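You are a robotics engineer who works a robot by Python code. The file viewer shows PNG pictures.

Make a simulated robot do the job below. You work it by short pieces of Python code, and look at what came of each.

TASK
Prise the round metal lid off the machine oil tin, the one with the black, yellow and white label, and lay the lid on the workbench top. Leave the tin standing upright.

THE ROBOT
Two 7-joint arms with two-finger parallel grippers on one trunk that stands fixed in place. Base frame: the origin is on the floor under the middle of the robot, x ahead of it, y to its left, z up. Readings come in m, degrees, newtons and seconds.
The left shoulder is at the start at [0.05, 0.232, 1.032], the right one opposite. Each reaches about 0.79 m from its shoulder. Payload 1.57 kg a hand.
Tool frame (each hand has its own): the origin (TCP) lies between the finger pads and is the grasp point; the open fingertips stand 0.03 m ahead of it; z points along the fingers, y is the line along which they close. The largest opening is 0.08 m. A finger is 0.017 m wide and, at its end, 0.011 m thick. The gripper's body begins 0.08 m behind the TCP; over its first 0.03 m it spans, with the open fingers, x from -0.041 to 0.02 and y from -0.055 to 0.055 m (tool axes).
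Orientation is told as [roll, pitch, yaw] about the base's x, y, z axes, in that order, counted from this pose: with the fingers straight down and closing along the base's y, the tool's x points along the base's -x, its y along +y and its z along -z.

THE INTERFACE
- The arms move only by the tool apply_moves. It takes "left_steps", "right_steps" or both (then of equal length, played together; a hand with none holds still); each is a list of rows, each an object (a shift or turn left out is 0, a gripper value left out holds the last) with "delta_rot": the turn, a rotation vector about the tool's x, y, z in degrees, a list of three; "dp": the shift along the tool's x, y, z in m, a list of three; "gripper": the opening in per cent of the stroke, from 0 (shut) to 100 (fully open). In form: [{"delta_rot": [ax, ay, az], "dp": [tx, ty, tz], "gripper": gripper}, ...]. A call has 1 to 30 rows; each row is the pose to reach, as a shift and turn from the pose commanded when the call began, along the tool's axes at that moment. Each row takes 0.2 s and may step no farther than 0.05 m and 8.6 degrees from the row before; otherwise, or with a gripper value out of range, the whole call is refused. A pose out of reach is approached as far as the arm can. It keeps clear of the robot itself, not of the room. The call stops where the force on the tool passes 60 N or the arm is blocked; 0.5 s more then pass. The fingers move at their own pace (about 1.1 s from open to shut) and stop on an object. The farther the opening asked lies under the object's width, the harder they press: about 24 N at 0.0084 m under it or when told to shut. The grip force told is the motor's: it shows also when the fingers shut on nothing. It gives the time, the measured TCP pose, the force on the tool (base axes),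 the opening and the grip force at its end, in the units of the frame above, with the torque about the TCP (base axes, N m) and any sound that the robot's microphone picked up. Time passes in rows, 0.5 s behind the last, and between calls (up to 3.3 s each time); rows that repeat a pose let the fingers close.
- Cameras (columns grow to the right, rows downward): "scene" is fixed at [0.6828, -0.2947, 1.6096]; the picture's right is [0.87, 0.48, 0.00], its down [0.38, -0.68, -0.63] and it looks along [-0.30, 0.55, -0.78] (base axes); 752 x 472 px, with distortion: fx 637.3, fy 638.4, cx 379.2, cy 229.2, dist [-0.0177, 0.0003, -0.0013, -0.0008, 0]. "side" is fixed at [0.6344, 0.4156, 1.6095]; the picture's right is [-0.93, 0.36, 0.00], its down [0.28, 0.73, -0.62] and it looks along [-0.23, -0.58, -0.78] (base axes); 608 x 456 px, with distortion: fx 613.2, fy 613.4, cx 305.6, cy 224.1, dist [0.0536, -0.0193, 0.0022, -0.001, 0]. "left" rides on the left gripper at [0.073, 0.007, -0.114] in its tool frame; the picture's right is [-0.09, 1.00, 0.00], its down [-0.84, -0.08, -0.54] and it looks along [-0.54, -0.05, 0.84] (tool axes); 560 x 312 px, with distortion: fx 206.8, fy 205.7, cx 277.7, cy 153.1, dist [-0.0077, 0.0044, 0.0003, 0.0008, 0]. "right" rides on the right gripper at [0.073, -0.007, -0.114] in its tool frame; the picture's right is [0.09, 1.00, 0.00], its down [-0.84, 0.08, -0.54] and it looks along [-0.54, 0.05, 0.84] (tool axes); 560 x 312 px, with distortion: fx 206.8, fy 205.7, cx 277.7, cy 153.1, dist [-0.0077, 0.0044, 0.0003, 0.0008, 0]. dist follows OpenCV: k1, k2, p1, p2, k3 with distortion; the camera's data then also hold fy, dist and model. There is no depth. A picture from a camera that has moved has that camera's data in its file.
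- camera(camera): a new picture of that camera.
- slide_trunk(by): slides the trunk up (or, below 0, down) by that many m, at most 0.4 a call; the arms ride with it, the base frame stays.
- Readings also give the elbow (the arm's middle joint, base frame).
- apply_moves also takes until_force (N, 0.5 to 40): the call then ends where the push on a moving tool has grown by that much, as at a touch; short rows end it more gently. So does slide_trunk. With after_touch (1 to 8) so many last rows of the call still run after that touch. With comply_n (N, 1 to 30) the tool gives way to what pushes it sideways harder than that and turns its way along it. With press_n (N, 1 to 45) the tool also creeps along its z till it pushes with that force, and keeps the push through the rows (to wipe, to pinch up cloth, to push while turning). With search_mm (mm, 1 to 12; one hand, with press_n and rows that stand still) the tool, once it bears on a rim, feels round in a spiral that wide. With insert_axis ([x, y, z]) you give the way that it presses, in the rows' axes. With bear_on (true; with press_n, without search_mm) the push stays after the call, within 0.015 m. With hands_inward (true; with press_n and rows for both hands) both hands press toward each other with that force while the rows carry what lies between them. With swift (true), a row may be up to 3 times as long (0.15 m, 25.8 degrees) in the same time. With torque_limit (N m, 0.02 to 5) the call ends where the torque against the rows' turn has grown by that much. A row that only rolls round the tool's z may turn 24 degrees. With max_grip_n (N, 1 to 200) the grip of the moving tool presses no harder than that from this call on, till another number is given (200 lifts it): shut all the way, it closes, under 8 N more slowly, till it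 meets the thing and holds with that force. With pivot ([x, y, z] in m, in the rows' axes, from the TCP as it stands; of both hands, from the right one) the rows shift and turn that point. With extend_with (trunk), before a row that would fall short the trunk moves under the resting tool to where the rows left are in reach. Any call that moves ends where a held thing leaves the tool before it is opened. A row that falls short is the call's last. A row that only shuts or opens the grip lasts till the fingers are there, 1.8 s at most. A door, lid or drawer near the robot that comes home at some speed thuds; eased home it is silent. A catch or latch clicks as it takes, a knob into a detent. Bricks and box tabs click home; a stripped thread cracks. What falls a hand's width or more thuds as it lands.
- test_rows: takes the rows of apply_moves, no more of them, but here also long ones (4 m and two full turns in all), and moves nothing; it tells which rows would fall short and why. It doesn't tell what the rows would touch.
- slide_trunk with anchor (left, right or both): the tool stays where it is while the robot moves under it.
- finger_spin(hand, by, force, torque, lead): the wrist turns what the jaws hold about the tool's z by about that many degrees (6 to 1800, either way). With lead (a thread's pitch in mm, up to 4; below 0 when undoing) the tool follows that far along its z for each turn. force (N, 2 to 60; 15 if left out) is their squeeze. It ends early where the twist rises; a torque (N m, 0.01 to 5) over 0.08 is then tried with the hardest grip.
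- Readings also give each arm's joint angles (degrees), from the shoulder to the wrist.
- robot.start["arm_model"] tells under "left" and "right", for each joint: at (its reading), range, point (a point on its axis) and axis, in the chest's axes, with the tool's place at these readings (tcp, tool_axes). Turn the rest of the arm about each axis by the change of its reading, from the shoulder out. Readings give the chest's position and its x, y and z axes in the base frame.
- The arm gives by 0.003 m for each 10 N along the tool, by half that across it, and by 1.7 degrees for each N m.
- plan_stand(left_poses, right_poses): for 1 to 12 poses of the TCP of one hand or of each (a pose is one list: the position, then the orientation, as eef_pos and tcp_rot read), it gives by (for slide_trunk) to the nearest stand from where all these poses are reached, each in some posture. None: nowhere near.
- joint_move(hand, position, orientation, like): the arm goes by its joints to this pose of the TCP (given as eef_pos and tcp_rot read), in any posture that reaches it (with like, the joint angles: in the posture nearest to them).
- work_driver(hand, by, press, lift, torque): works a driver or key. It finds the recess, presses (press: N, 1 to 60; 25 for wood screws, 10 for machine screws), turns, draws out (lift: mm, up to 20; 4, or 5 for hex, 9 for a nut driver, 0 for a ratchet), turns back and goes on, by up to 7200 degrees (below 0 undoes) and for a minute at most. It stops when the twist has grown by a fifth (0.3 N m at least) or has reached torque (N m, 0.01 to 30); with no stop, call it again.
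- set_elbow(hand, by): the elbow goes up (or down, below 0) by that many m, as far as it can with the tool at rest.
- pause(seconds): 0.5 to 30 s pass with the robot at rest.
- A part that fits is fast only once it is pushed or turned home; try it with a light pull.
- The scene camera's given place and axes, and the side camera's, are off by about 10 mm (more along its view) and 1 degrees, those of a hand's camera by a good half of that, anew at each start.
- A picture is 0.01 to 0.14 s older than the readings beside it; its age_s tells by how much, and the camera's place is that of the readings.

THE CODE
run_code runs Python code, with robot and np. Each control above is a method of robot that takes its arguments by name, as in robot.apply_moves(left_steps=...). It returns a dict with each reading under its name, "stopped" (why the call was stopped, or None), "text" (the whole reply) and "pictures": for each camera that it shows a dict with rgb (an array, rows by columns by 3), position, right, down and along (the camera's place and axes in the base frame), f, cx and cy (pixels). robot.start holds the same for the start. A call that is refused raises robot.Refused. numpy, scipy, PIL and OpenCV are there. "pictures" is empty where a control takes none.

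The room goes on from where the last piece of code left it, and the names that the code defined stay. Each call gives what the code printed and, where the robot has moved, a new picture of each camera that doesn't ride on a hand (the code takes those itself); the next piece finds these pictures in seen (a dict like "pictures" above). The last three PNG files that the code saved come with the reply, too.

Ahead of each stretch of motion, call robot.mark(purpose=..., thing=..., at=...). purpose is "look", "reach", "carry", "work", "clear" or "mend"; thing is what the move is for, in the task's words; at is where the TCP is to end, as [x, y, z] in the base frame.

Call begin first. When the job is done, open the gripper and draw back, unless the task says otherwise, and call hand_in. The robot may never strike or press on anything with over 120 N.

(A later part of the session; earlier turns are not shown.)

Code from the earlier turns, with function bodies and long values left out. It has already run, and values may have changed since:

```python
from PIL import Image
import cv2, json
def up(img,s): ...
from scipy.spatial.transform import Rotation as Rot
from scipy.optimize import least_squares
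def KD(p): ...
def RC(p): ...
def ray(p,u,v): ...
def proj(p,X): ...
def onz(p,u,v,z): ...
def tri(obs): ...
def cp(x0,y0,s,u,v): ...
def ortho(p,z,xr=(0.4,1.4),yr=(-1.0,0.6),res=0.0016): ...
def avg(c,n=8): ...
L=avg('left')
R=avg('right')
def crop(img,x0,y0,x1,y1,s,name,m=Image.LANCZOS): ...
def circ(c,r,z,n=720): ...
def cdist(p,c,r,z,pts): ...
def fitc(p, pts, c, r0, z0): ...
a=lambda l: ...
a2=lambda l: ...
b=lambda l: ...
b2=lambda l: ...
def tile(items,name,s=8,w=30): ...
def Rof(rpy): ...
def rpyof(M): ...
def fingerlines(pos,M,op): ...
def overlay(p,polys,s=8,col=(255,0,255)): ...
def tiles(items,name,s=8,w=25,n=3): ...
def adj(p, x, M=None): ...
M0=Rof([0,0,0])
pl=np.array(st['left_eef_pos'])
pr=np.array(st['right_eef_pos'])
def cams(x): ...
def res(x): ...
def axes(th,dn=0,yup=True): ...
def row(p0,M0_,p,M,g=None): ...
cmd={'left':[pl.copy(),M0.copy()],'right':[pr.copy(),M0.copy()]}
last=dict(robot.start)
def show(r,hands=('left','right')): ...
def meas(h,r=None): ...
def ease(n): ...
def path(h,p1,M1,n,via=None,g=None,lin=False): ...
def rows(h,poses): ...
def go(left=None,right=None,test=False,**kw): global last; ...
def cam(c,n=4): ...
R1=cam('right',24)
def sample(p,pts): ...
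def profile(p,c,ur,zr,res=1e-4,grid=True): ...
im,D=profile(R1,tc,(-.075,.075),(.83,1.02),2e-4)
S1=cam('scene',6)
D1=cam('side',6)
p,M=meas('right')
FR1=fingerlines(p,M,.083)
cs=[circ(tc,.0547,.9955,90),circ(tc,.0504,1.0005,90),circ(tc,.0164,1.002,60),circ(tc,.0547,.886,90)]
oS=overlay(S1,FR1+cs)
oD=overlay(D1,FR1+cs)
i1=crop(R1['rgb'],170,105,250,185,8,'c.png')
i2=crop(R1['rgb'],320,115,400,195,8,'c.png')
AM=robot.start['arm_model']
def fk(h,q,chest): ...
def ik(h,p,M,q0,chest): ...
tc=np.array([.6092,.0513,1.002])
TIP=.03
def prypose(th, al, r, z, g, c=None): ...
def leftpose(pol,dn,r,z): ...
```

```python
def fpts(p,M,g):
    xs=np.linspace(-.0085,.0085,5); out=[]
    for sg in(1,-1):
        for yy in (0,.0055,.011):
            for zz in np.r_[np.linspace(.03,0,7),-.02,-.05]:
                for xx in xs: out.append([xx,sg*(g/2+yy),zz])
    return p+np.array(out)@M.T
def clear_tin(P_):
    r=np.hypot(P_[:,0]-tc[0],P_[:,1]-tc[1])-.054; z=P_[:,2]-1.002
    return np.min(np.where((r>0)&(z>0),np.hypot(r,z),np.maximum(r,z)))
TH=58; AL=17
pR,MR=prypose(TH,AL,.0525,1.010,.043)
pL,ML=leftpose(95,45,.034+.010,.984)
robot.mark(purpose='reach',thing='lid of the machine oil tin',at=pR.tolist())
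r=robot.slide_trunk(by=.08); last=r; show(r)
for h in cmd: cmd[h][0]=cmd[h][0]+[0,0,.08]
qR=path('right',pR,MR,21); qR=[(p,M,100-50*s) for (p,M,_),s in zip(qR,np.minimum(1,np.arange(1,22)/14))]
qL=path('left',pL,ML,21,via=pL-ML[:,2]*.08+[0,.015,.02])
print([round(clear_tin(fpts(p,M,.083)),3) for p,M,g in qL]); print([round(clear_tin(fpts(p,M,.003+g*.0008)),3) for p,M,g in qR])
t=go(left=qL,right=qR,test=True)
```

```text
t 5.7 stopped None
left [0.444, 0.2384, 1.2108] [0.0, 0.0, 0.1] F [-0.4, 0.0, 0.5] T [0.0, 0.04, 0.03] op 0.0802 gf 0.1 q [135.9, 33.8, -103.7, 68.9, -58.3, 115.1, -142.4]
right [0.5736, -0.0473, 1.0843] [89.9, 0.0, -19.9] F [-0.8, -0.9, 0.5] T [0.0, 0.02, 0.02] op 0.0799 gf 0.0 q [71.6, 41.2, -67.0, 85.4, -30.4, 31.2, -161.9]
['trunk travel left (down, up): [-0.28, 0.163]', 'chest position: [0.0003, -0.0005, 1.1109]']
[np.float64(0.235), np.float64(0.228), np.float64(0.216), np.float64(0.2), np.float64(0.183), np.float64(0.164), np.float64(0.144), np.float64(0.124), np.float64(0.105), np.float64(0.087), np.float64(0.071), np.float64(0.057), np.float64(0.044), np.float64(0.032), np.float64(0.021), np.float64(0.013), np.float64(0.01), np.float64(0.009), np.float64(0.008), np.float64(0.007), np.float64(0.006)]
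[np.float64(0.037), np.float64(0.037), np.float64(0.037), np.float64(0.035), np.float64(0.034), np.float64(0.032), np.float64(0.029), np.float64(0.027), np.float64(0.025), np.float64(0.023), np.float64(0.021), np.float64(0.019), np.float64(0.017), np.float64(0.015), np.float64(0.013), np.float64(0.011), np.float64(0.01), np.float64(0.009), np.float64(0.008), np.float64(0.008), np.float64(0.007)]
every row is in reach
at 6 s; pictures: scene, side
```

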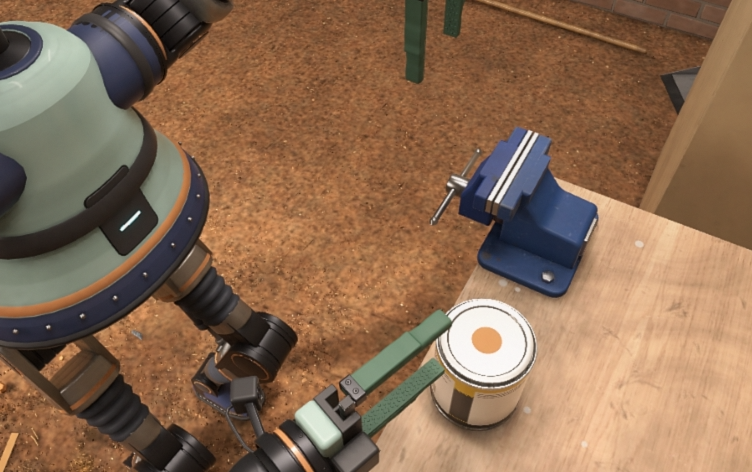

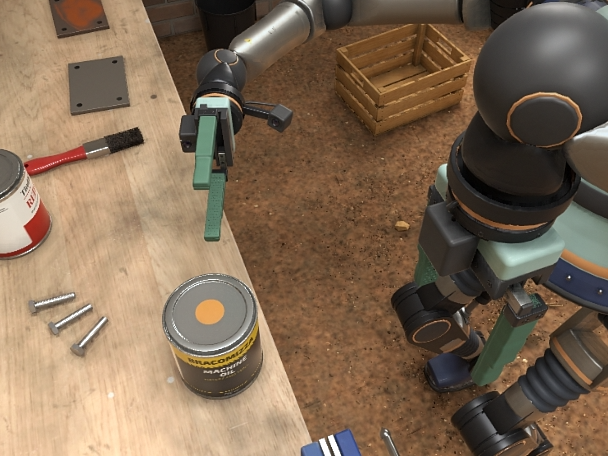

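```python
robot.mark(purpose='reach',thing='machine oil tin and its lid',at=pR.tolist())
r=go(left=qL,right=qR)
print(pL,rpyof(ML),pR,rpyof(MR))
def tincs(c=None):
    c=tc if c is None else c
    return [circ(c,.054,.9962,120),circ(c,.0504,1.0007,120),circ(c,.0164,1.002,60)]
def both():
    global Lp,Rp
    Lp=cam('left',6);Rp=cam('right',6)
    F=[]
    for h in('left','right'): F+=fingerlines(*meas(h),last[h+'_opening']+.003)
    return F
F=both()
Image.fromarray(overlay(Lp,F+tincs(),6)[0:200*6,170*6:390*6]).save('a.png')
Image.fromarray(overlay(Rp,F+tincs(),6)[40*6:230*6,200*6:420*6]).save('b.png')
```

```text
t 10.3 stopped None
left [0.6047, 0.1222, 0.998] [-0.1, 45.1, 95.3] F [-0.5, -0.2, 1.0] T [-0.03, -0.04, -0.01] op 0.0802 gf 0.1 q [101.2, 27.2, -108.0, 49.3, -31.3, 70.2, -73.7]
right [0.5882, 0.0142, 1.0459] [17.1, 0.0, -31.8] F [0.6, 0.0, -0.2] T [0.0, 0.02, -0.02] op 0.04 gf 0.0 q [112.1, -2.0, -109.5, 39.9, -55.2, 78.5, -109.1]
["left joints allow a turn about the tool's z of: [100.0, -260.0]", "right joints allow a turn about the tool's z of: [290.0, -60.0]", 'trunk travel left (down, up): [-0.28, 0.163]', 'chest position: [0.0001, 0.0, 1.1103]']
[0.603  0.1223 0.9992] [ 0. 45. 95.] [0.5876 0.0168 1.045 ] [ 17.   0. -32.]
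at 10 s; pictures: scene, side, a.png, b.png
```

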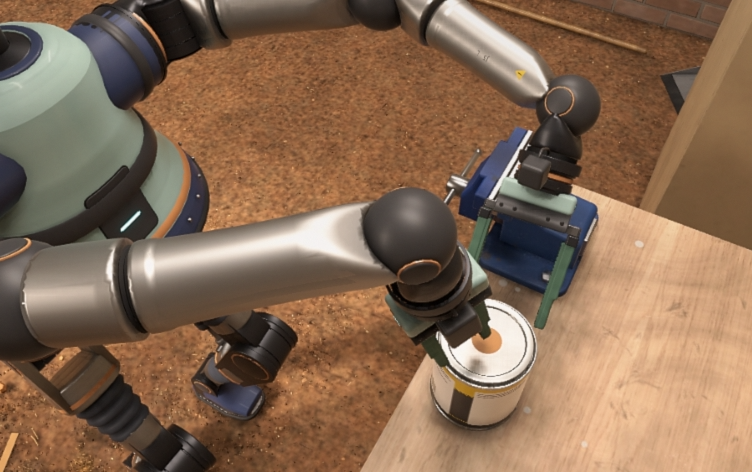

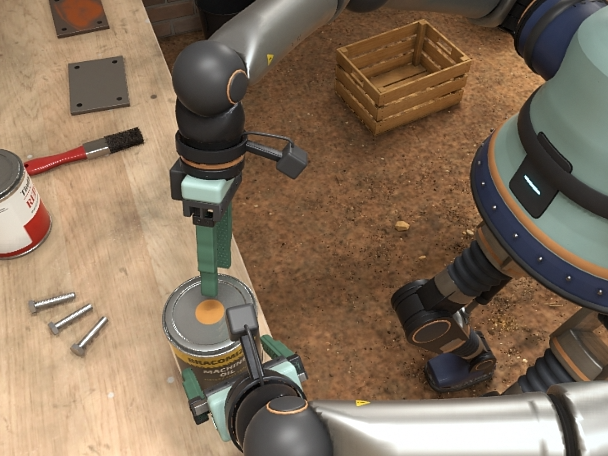

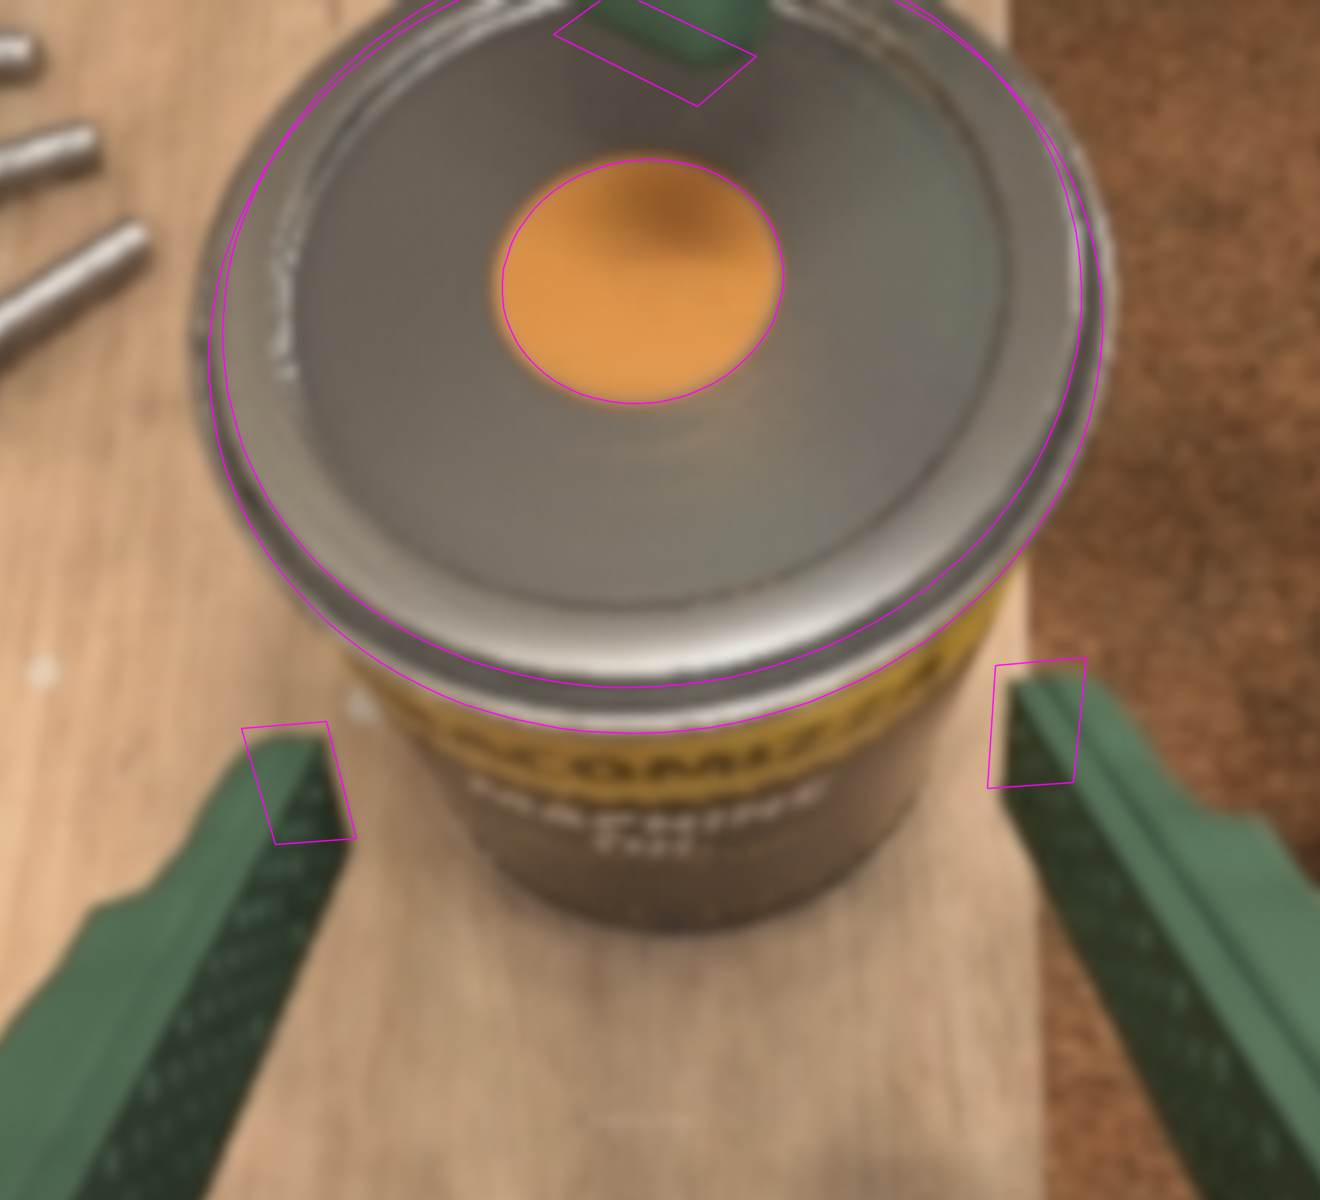

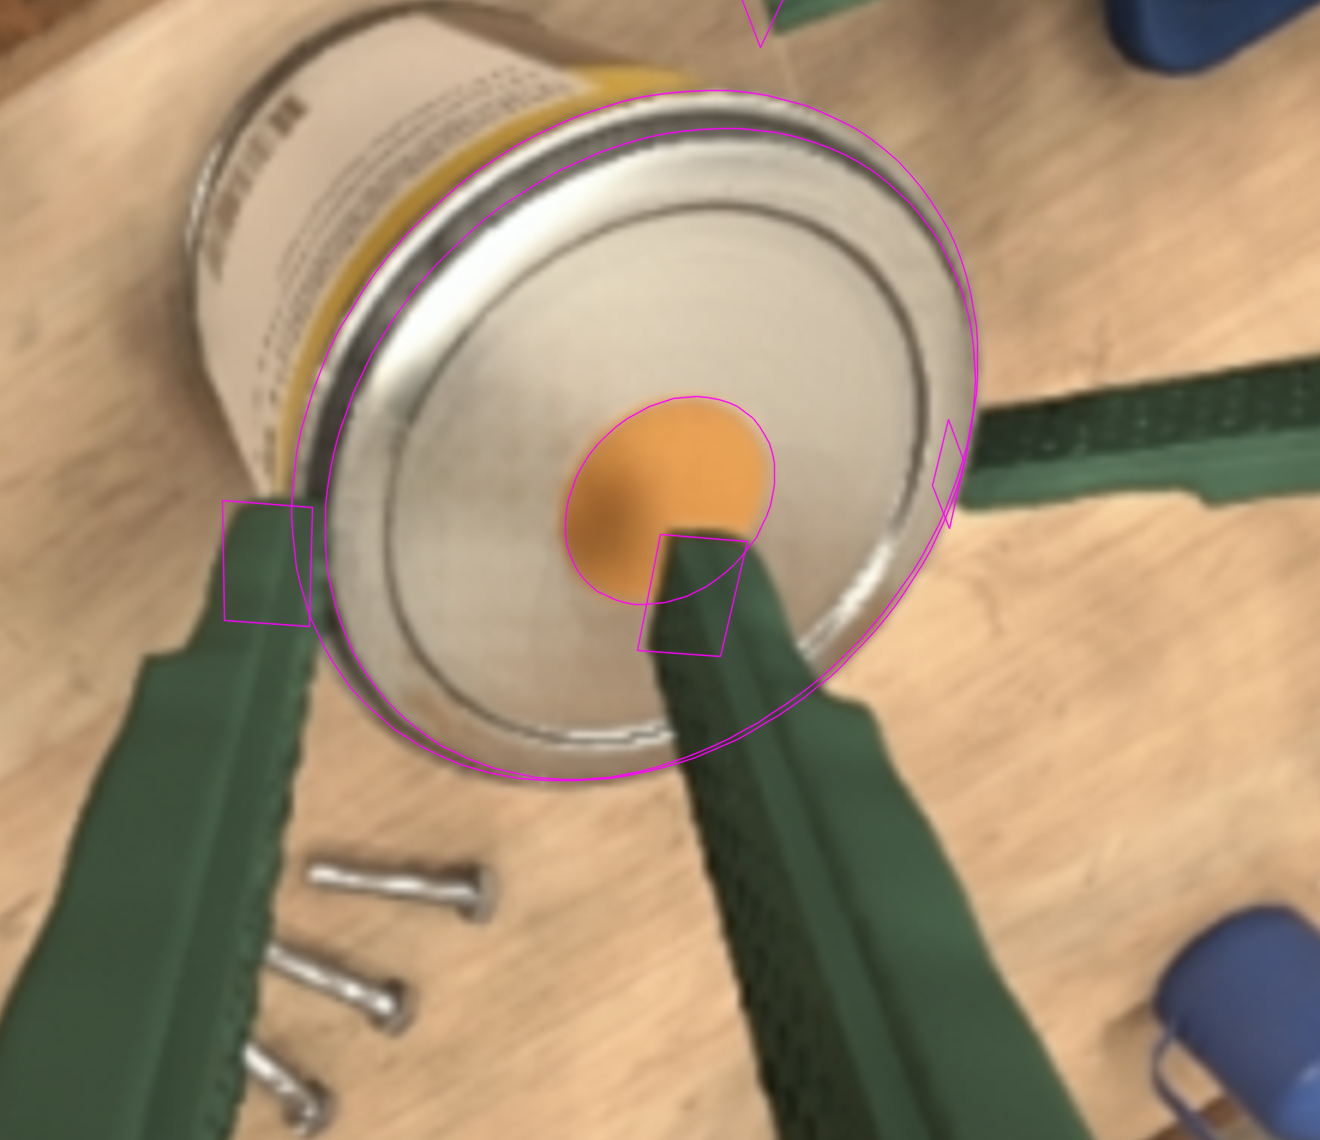

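```python
for h in cmd: cmd[h]=list(meas(h))
hL=np.array([np.cos(np.radians(275)),np.sin(np.radians(275)),0])
p1=cmd['left'][0]+hL*.0135+[-.001,0,.001]
robot.mark(purpose='reach',thing='machine oil tin',at=p1.tolist())
r=go(left=path('left',p1,cmd['left'][1],9,lin=True),until_force=2.5)
F=both()
Image.fromarray(overlay(Lp,F+tincs(),6)[0:200*6,170*6:390*6]).save('a.png')
Image.fromarray(overlay(Rp,F+tincs(),6)[20*6:210*6,200*6:420*6]).save('b.png')
```

```text
t 12.4 stopped None
left [0.6026, 0.1067, 0.9987] [-0.1, 44.9, 95.1] F [0.5, 0.9, -0.6] T [0.01, 0.0, 0.07] op 0.0802 gf 0.0 q [101.4, 26.0, -107.8, 50.0, -31.7, 68.9, -72.2]
right [0.5882, 0.0143, 1.0459] [17.1, 0.0, -31.8] F [0.1, 0.6, -0.7] T [-0.01, 0.02, 0.0] op 0.04 gf 0.1 q [112.1, -2.0, -109.5, 40.0, -55.2, 78.5, -109.1]
["left joints allow a turn about the tool's z of: [100.0, -260.0]", 'trunk travel left (down, up): [-0.28, 0.163]', 'chest position: [0.0001, -0.0001, 1.1103]']
at 12 s; pictures: scene, side, a.png, b.png
```

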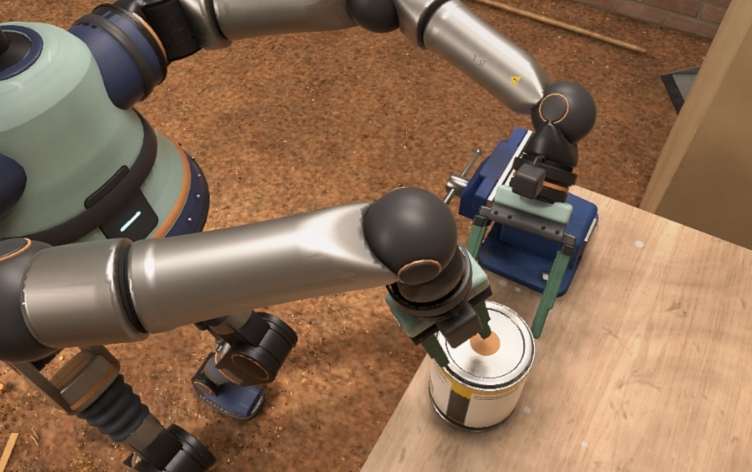

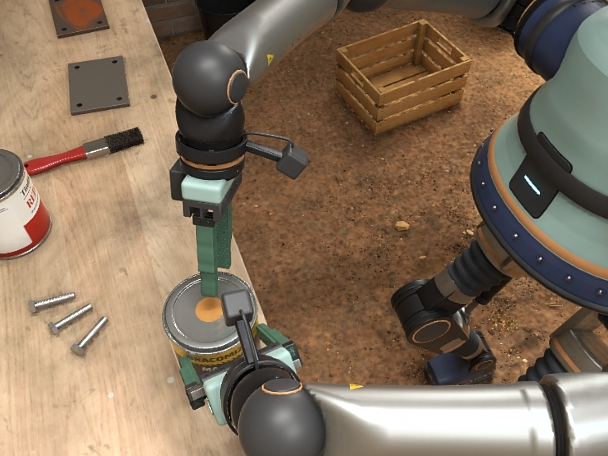

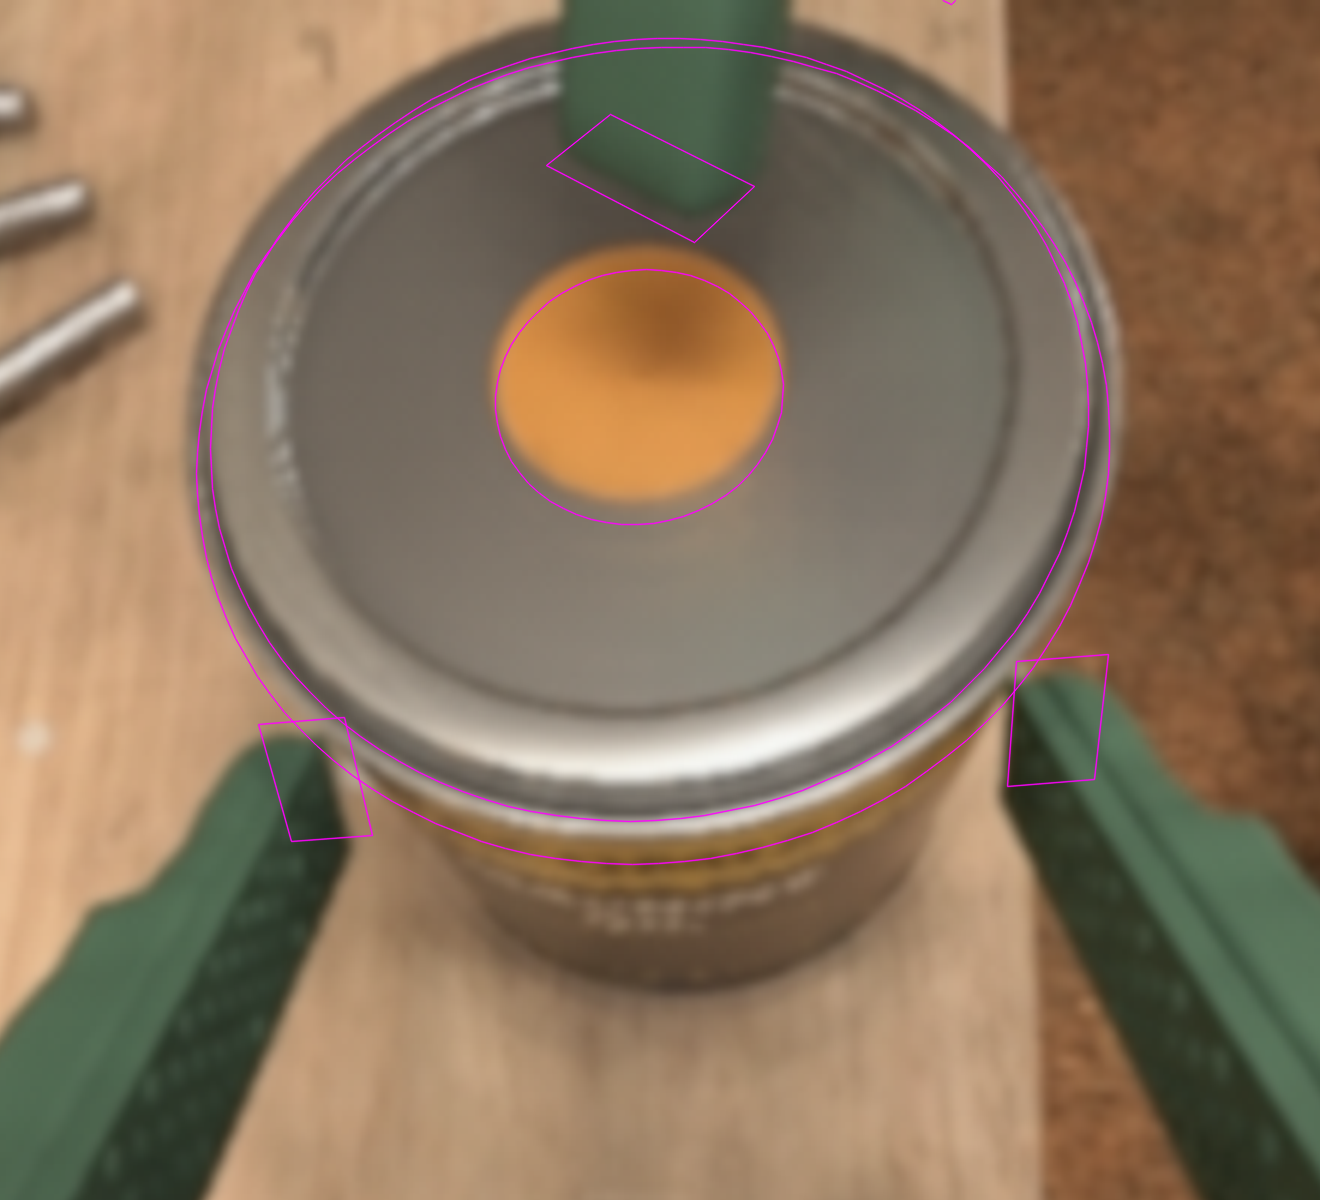

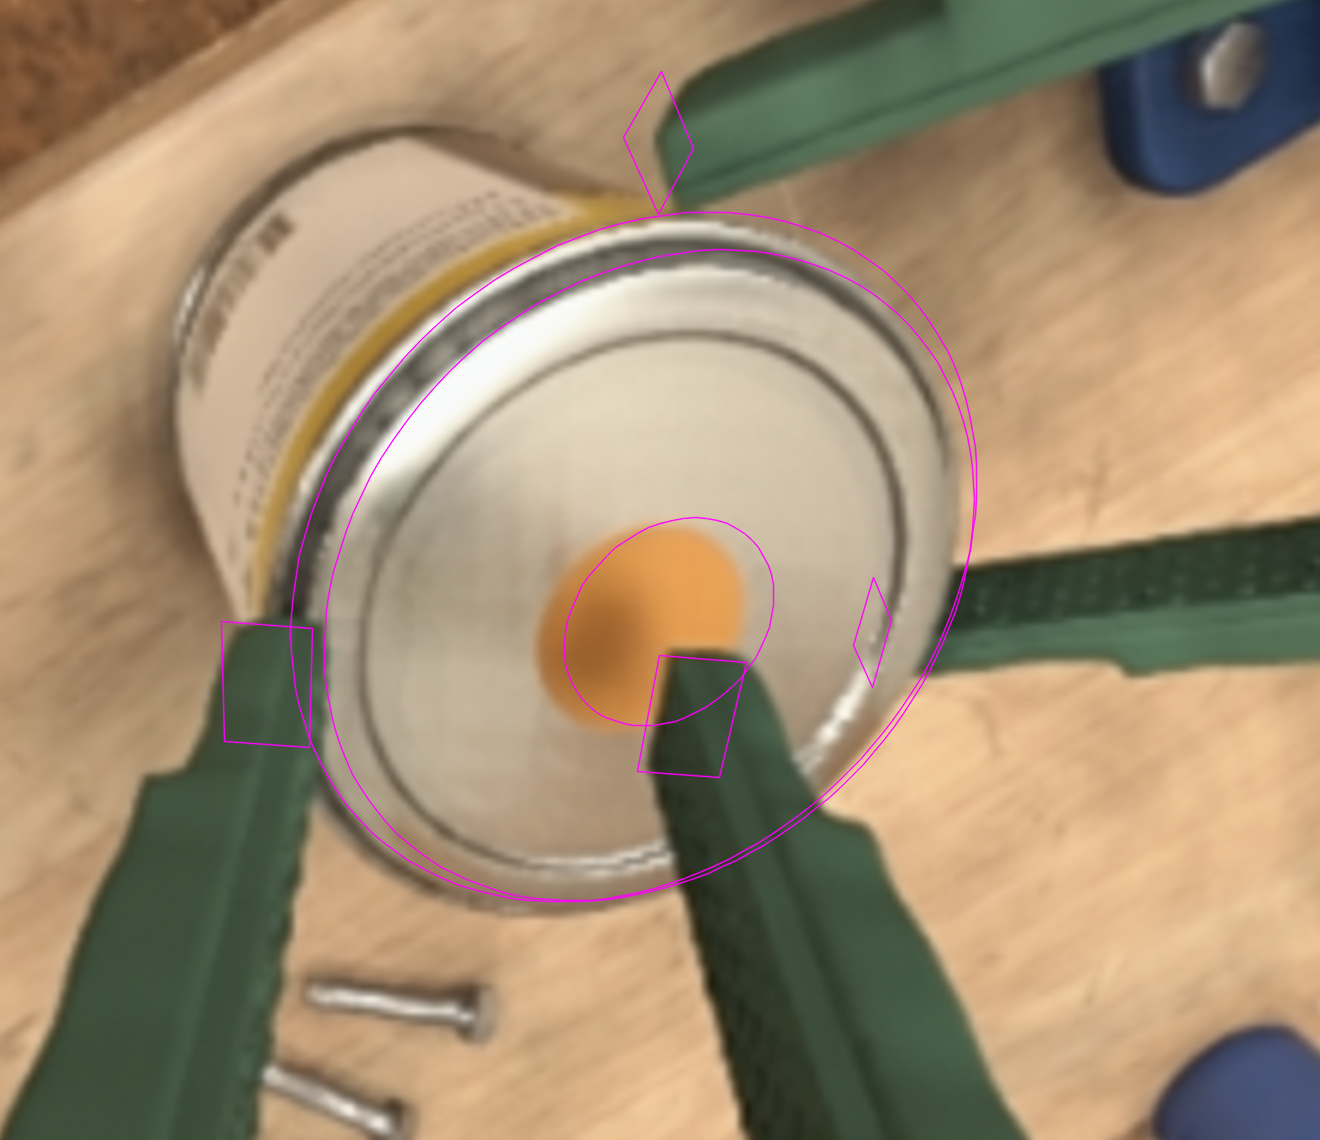

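```python
r=robot.camera(camera='left'); print(r['text'])
p=r['pictures']['left']; pm,Mm=meas('left'); print(Mm.T@(p['position']-pm))
p=robot.camera(camera='right')['pictures']['right']; pm,Mm=meas('right'); print(Mm.T@(p['position']-pm))
for nm,p,pp in (('L0',L,pl),('R0',R,pr)): print(nm,M0.T@(p['position']-pp))
def dotfit(p,z=1.002,c0=None):
    c0=tc if c0 is None else c0
    n=240; xs=(np.arange(n)-n/2+.5)*2e-4; X,Y=np.meshgrid(xs+c0[0],xs+c0[1],indexing='ij')
    im=sample(p,np.stack([X,Y,np.full_like(X,z)],-1)).astype(float)
    o=(im[...,0]-im[...,2])/(im[...,0]+im[...,2]+1); green=im[...,1]>=im[...,0]*1.03
    thr=(np.percentile(o[~green],10)+np.median(o[100:140,100:140][~green[100:140,100:140]]))/2
    m=((o>thr)&~green).astype('u1'); cnt=max(cv2.findContours(m,cv2.RETR_EXTERNAL,cv2.CHAIN_APPROX_NONE)[0],key=len)[:,0]
    gd=cv2.dilate(green.astype('u1'),np.ones((15,15)))
    cnt=cnt[gd[cnt[:,1],cnt[:,0]]==0]; Q=np.stack([X[cnt[:,1],cnt[:,0]],Y[cnt[:,1],cnt[:,0]]],1)
    s=least_squares(lambda v:np.linalg.norm(Q-v[:2],axis=1)-v[2],[c0[0],c0[1],.016],loss='soft_l1',f_scale=2e-4); return s.x
S2=cam('scene');D2=cam('side')
for nm,p in (('S1',S1),('D1',D1),('S2',S2),('D2',D2),('Lp',Lp),('Rp',Rp)): print(nm,dotfit(p))
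```

```text
taken
[ 0.0719  0.0053 -0.115 ]
[ 0.0738 -0.0058 -0.1132]
L0 [ 0.0722  0.0071 -0.1138]
R0 [ 0.0725 -0.0073 -0.1146]
S1 [0.6094 0.0514 0.0156]
D1 [0.6094 0.0507 0.0162]
S2 [0.6035 0.0504 0.0196]
D2 [0.6085 0.0476 0.0164]
Lp [0.6094 0.048  0.0167]
Rp [0.6075 0.0471 0.0159]
at 12 s; pictures: none, as the robot has not moved
```

```python
OFF={'right':np.array([.0725,-.0073,-.1146]),'left':np.array([.0722,.0071,-.1138])}
def campose(h):
    p=robot.camera(camera=h)['pictures'][h]; M=meas(h)[1]; return p['position']-M@OFF[h]
print('fk',fk('right',last['right_joint angles'],np.array(last['chest position']))[0],'cam',campose('right'))
cmd['right']=[pR.copy(),MR.copy()]
tc=np.array([.6081,.0477,1.002])
dR=np.array([np.cos(np.radians(TH)),np.sin(np.radians(TH)),0])
def edge(p,M,g): 
    e=p-M[:,1]*g/2+M[:,2]*TIP; return round(float(-(e-tc)@dR),4),round(float(e[2]),4)
def rep():
    g=last['right_opening']+.003; M=meas('right')[1]
    F=np.array(last['right_wrist_force'])
    print('edge r,z  meas',edge(*meas('right'),g),'cam',edge(campose('right'),M,g),'cmd',edge(*cmd['right'],g),'lean',round(np.degrees(np.arccos(-M[2,2])),1),'N',round(-F@dR,1),'Fz',F[2],'Tx',round(np.array(last['right_wrist_torque'])@M[:,0],2))
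rz=[(.0502,1.0095),(.0517,1.008),(.0526,1.006)]+[(.0528,z) for z in np.arange(1.0045,.9925,-.001)]
q=[(*prypose(TH,AL,r_,z_,.043),None) for r_,z_ in rz]
robot.mark(purpose='reach',thing='lid of the machine oil tin',at=prypose(TH,AL,.0528,.997,.043)[0].tolist())
r=go(right=q,until_force=3); rep()
Rp=cam('right',6); crop(Rp['rgb'],215,50,395,210,7,'a.png')
S2=cam('scene'); crop(S2['rgb'],405,300,505,400,9,'b.png')
```

```text
fk [0.5874 0.0154 1.0467] cam [0.5881 0.0166 1.045 ]
t 15.2 stopped stopped in row 11 (right hand): the force on the tool changed by as much as was asked; the commanded pose now lies on the row's line, as far along as the tool got
left [0.6023, 0.1066, 0.9986] [-0.1, 44.9, 95.1] F [0.4, 0.0, 0.0] T [-0.02, 0.0, 0.02] op 0.0802 gf 0.2 q [101.3, 26.0, -107.8, 50.0, -31.7, 68.9, -72.2]
right [0.587, 0.0112, 1.0356] [17.1, 0.0, -31.8] F [-1.2, 0.1, 0.8] T [-0.04, 0.02, -0.01] op 0.0401 gf 0.2 q [111.6, -0.4, -109.7, 43.2, -55.9, 76.7, -108.1]
["right joints allow a turn about the tool's z of: [290.0, -60.0]", 'trunk travel left (down, up): [-0.278, 0.164]', 'chest position: [0.0, -0.0001, 1.1103]', "stopped in row 11 (right hand): the force on the tool changed by as much as was asked; the commanded pose now lies on the row's line, as far along as the tool got"]
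edge r,z  meas (0.0539, 1.0006) cam (0.0532, 1.0013) cmd (0.0539, 1.0006) lean 17.1 N 0.6 Fz 0.8 Tx 0.04
at 15 s; pictures: scene, side, a.png, b.png
```

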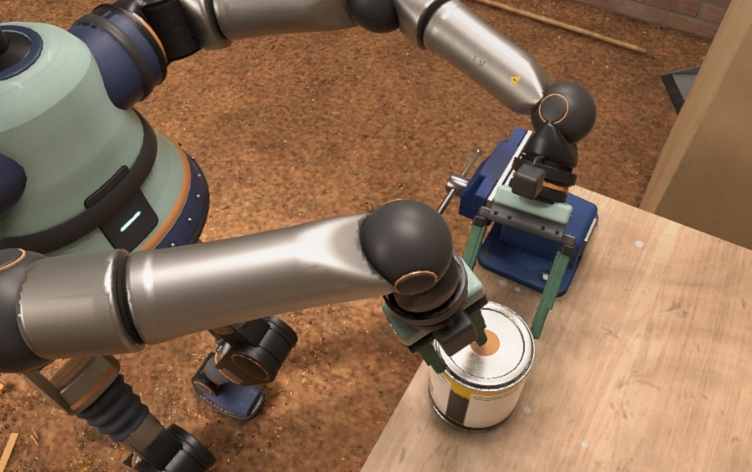

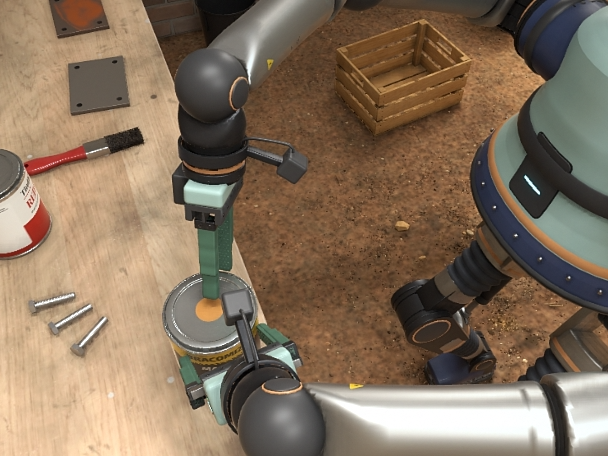

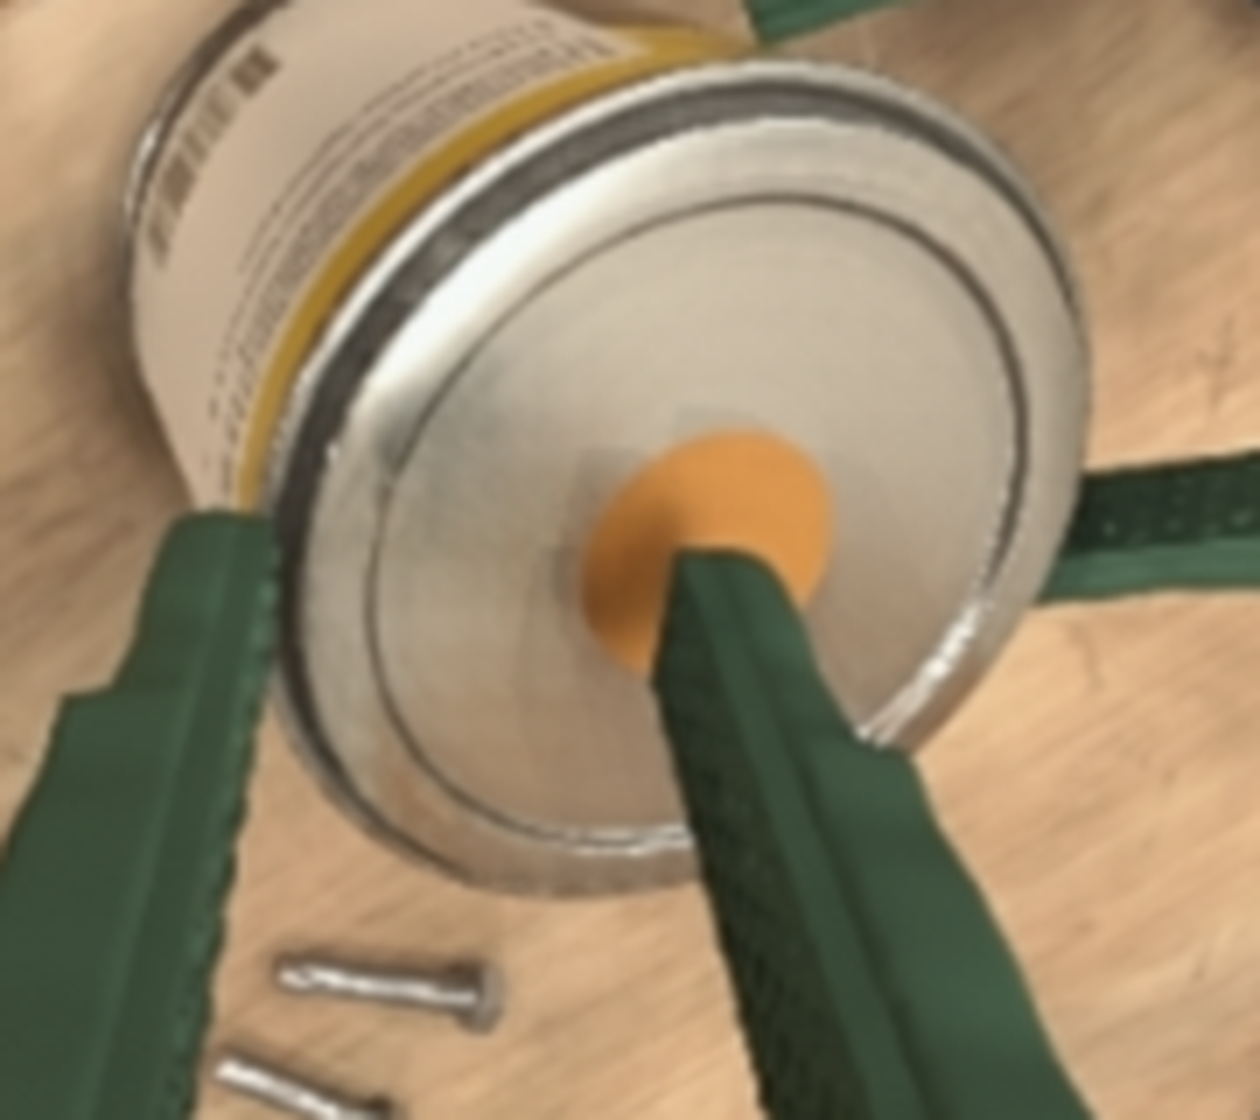

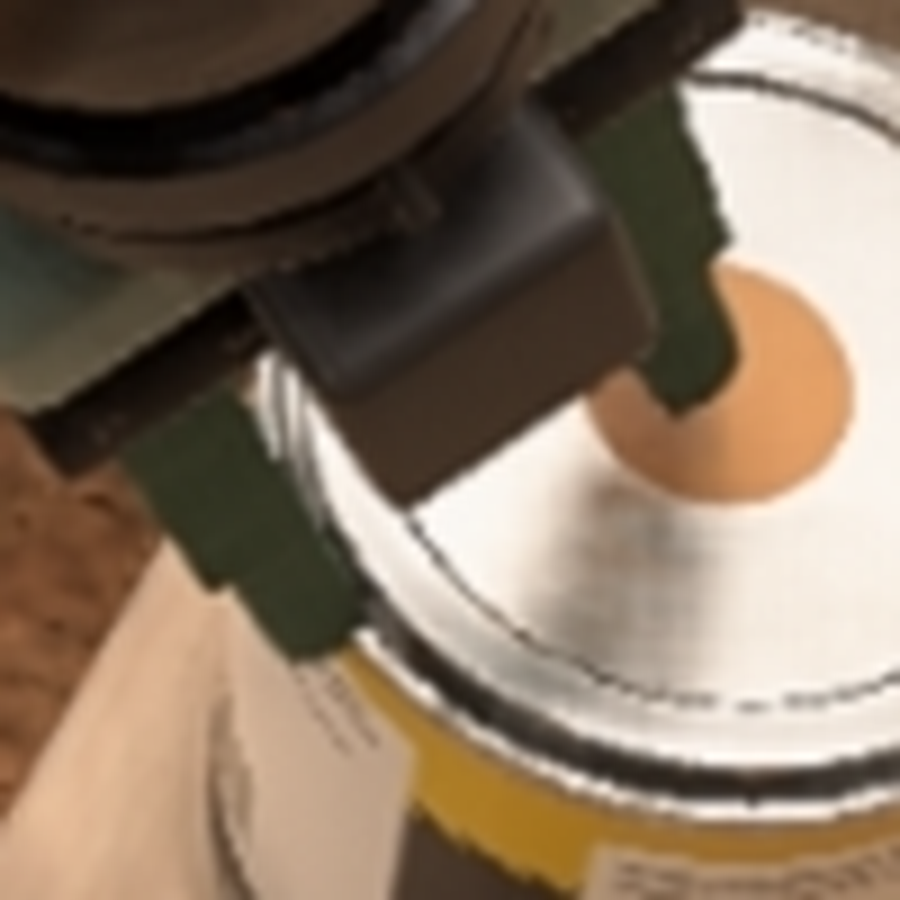

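```python
D2=cam('side');Lp=cam('left',6)
print('outer finger corner',tri([(S2,*cp(405,300,9,360,625)),(Rp,*cp(215,50,7,276,655))]))
print('inner finger corner',tri([(S2,*cp(405,300,9,640,385)),(Rp,*cp(215,50,7,653,680))]))
for z in (1.000,1.002,1.004,1.006): print(z,[dotfit(p,z) for p in (D2,Lp,Rp)])
pm=campose('right');M=meas('right')[1]
print([pm+M@np.array([-.0085,s*.0215,.03]) for s in(-1,1)])
F=fingerlines(pm,M,.043)
Image.fromarray(overlay(S2,F+tincs(),10)[3000:4000,4150:5300]).save('a.png')
Image.fromarray(overlay(D2,F+tincs(),12)[12*245:12*330,12*170:12*260]).save('b.png')
Image.fromarray(overlay(Lp,F+tincs(),6)[0:150*6,190*6:370*6]).save('c.png')
```

```text
outer finger corner (array([ 0.5855, -0.0014,  1.0042]), [0.0003, 0.0003])
inner finger corner (array([0.603 , 0.0324, 1.0208]), [0.0002, 0.0002])
1.0 [array([0.6085, 0.0459, 0.0162]), array([0.6096, 0.0463, 0.0169]), array([0.6093, 0.0473, 0.0172])]
1.002 [array([0.6086, 0.0471, 0.0162]), array([0.6094, 0.0478, 0.0166]), array([0.6077, 0.0468, 0.017 ])]
1.004 [array([0.6086, 0.0484, 0.0161]), array([0.6092, 0.0492, 0.0163]), array([0.6062, 0.0464, 0.0168])]
1.006 [array([0.6087, 0.0496, 0.016 ]), array([0.609 , 0.0507, 0.016 ]), array([0.6046, 0.0459, 0.0166])]
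[array([ 0.5865, -0.0015,  1.0013]), array([0.6082, 0.0334, 1.014 ])]
at 15 s; pictures: a.png, b.png, c.png
```

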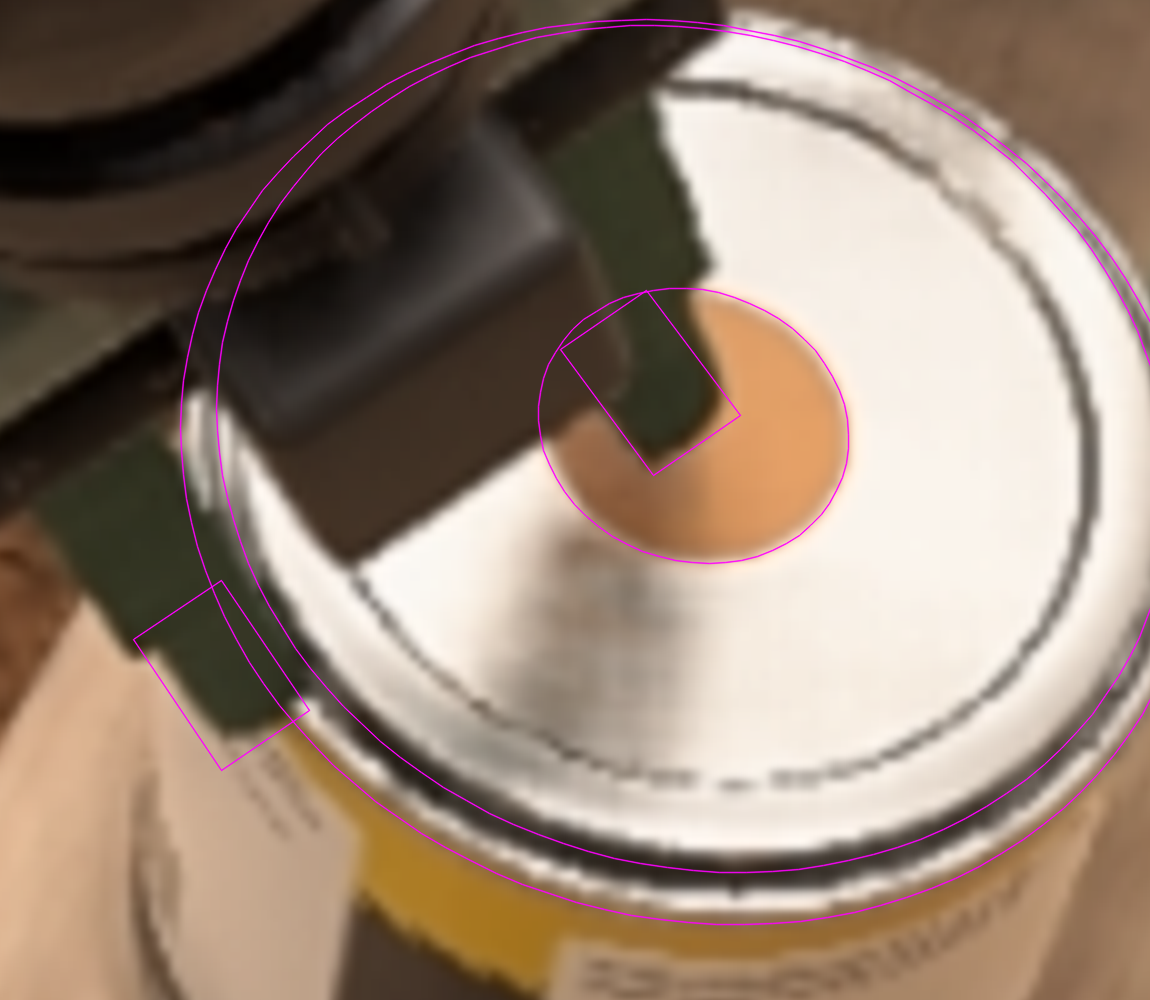

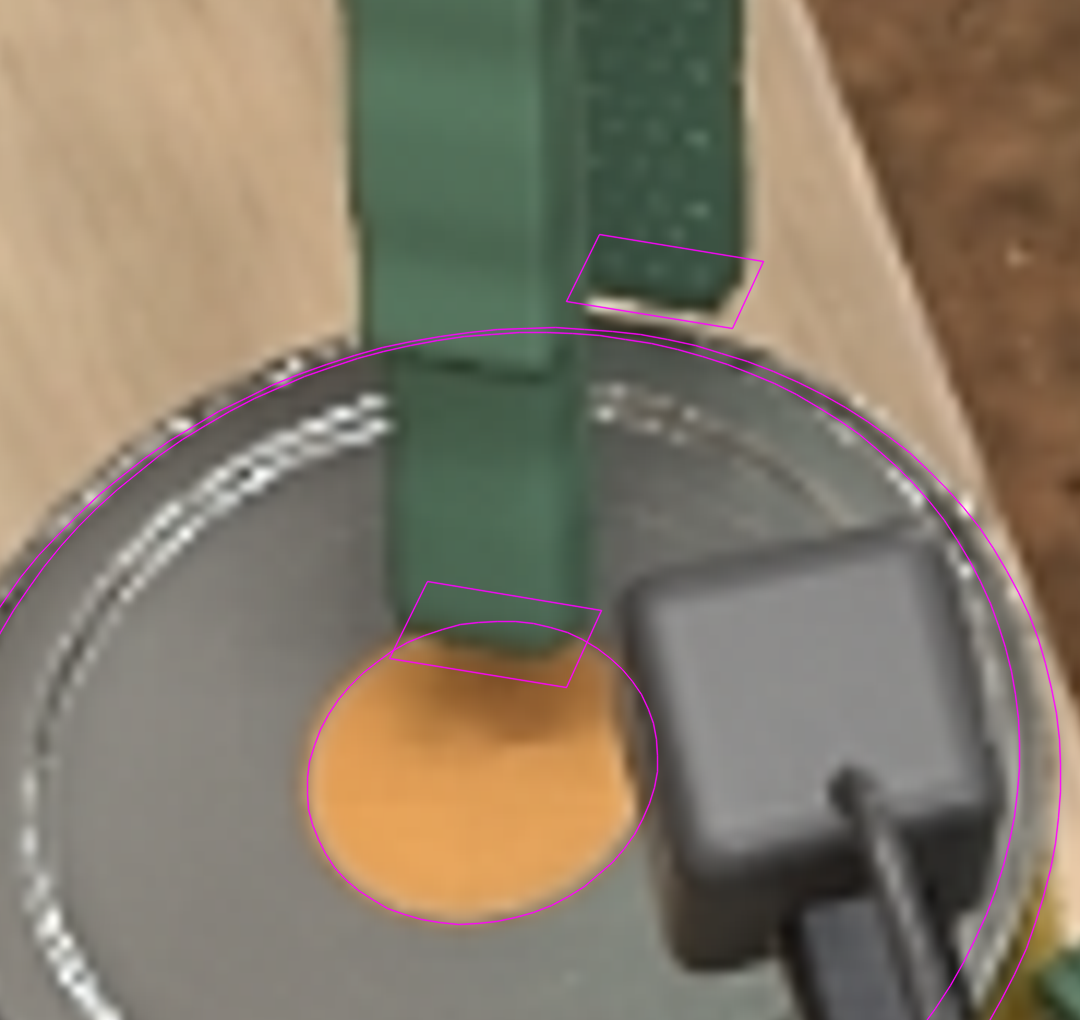

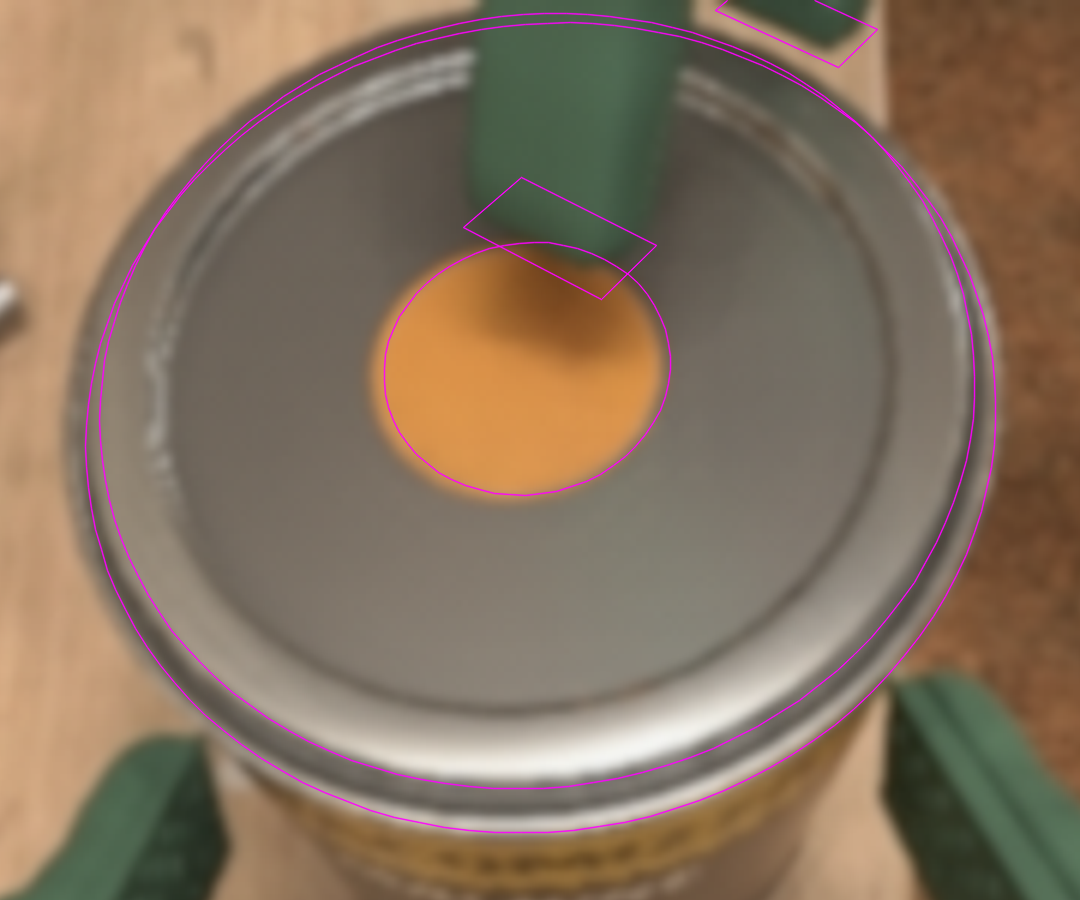

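```python
G=.040
def rep():
    g=last['right_opening']; M=meas('right')[1]
    F=np.array(last['right_wrist_force'])
    print('edge r,z  meas',edge(*meas('right'),g),'cam',edge(campose('right'),M,g),'cmd',edge(*cmd['right'],g),'lean',round(np.degrees(np.arccos(-M[2,2])),1),'N',round(-F@dR,1),'Fz',F[2],'Tx',round(np.array(last['right_wrist_torque'])@M[:,0],2))
cmd['right']=list(prypose(TH,AL,.0528,1.001,.043)); print(edge(*cmd['right'],G))
rz=[(.0524,1.0015),(.0532,1.0012)]+[(.0533,z) for z in np.arange(1.0004,.9935,-.0008)]
q=[(*prypose(TH,AL,r_,z_,G),None) for r_,z_ in rz]
robot.mark(purpose='reach',thing='lid of the machine oil tin',at=prypose(TH,AL,.0533,.997,G)[0].tolist())
r=go(right=q,until_force=4); rep()
Rp=cam('right',6); crop(Rp['rgb'],215,50,395,210,7,'a.png')
D2=cam('side'); crop(D2['rgb'],170,245,260,330,10,'b.png')
```

```text
(0.0514, 1.0014)
t 17.7 stopped None
left [0.6024, 0.1066, 0.9986] [-0.1, 45.1, 95.1] F [-0.3, -0.1, 0.9] T [0.0, 0.01, 0.03] op 0.0802 gf 0.0 q [101.3, 26.0, -107.8, 50.0, -31.7, 68.9, -72.3]
right [0.5853, 0.0104, 1.0291] [17.1, 0.0, -31.8] F [0.5, 0.5, -0.9] T [0.02, -0.01, 0.01] op 0.04 gf 0.0 q [111.3, 0.5, -109.9, 45.1, -56.3, 75.5, -107.4]
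["right joints allow a turn about the tool's z of: [290.0, -60.0]", 'trunk travel left (down, up): [-0.278, 0.164]', 'chest position: [0.0001, -0.0001, 1.1103]']
edge r,z  meas (0.054, 0.9945) cam (0.0515, 0.9946) cmd (0.0533, 0.994) lean 17.1 N -0.7 Fz -0.9 Tx -0.02
at 18 s; pictures: scene, side, a.png, b.png
```

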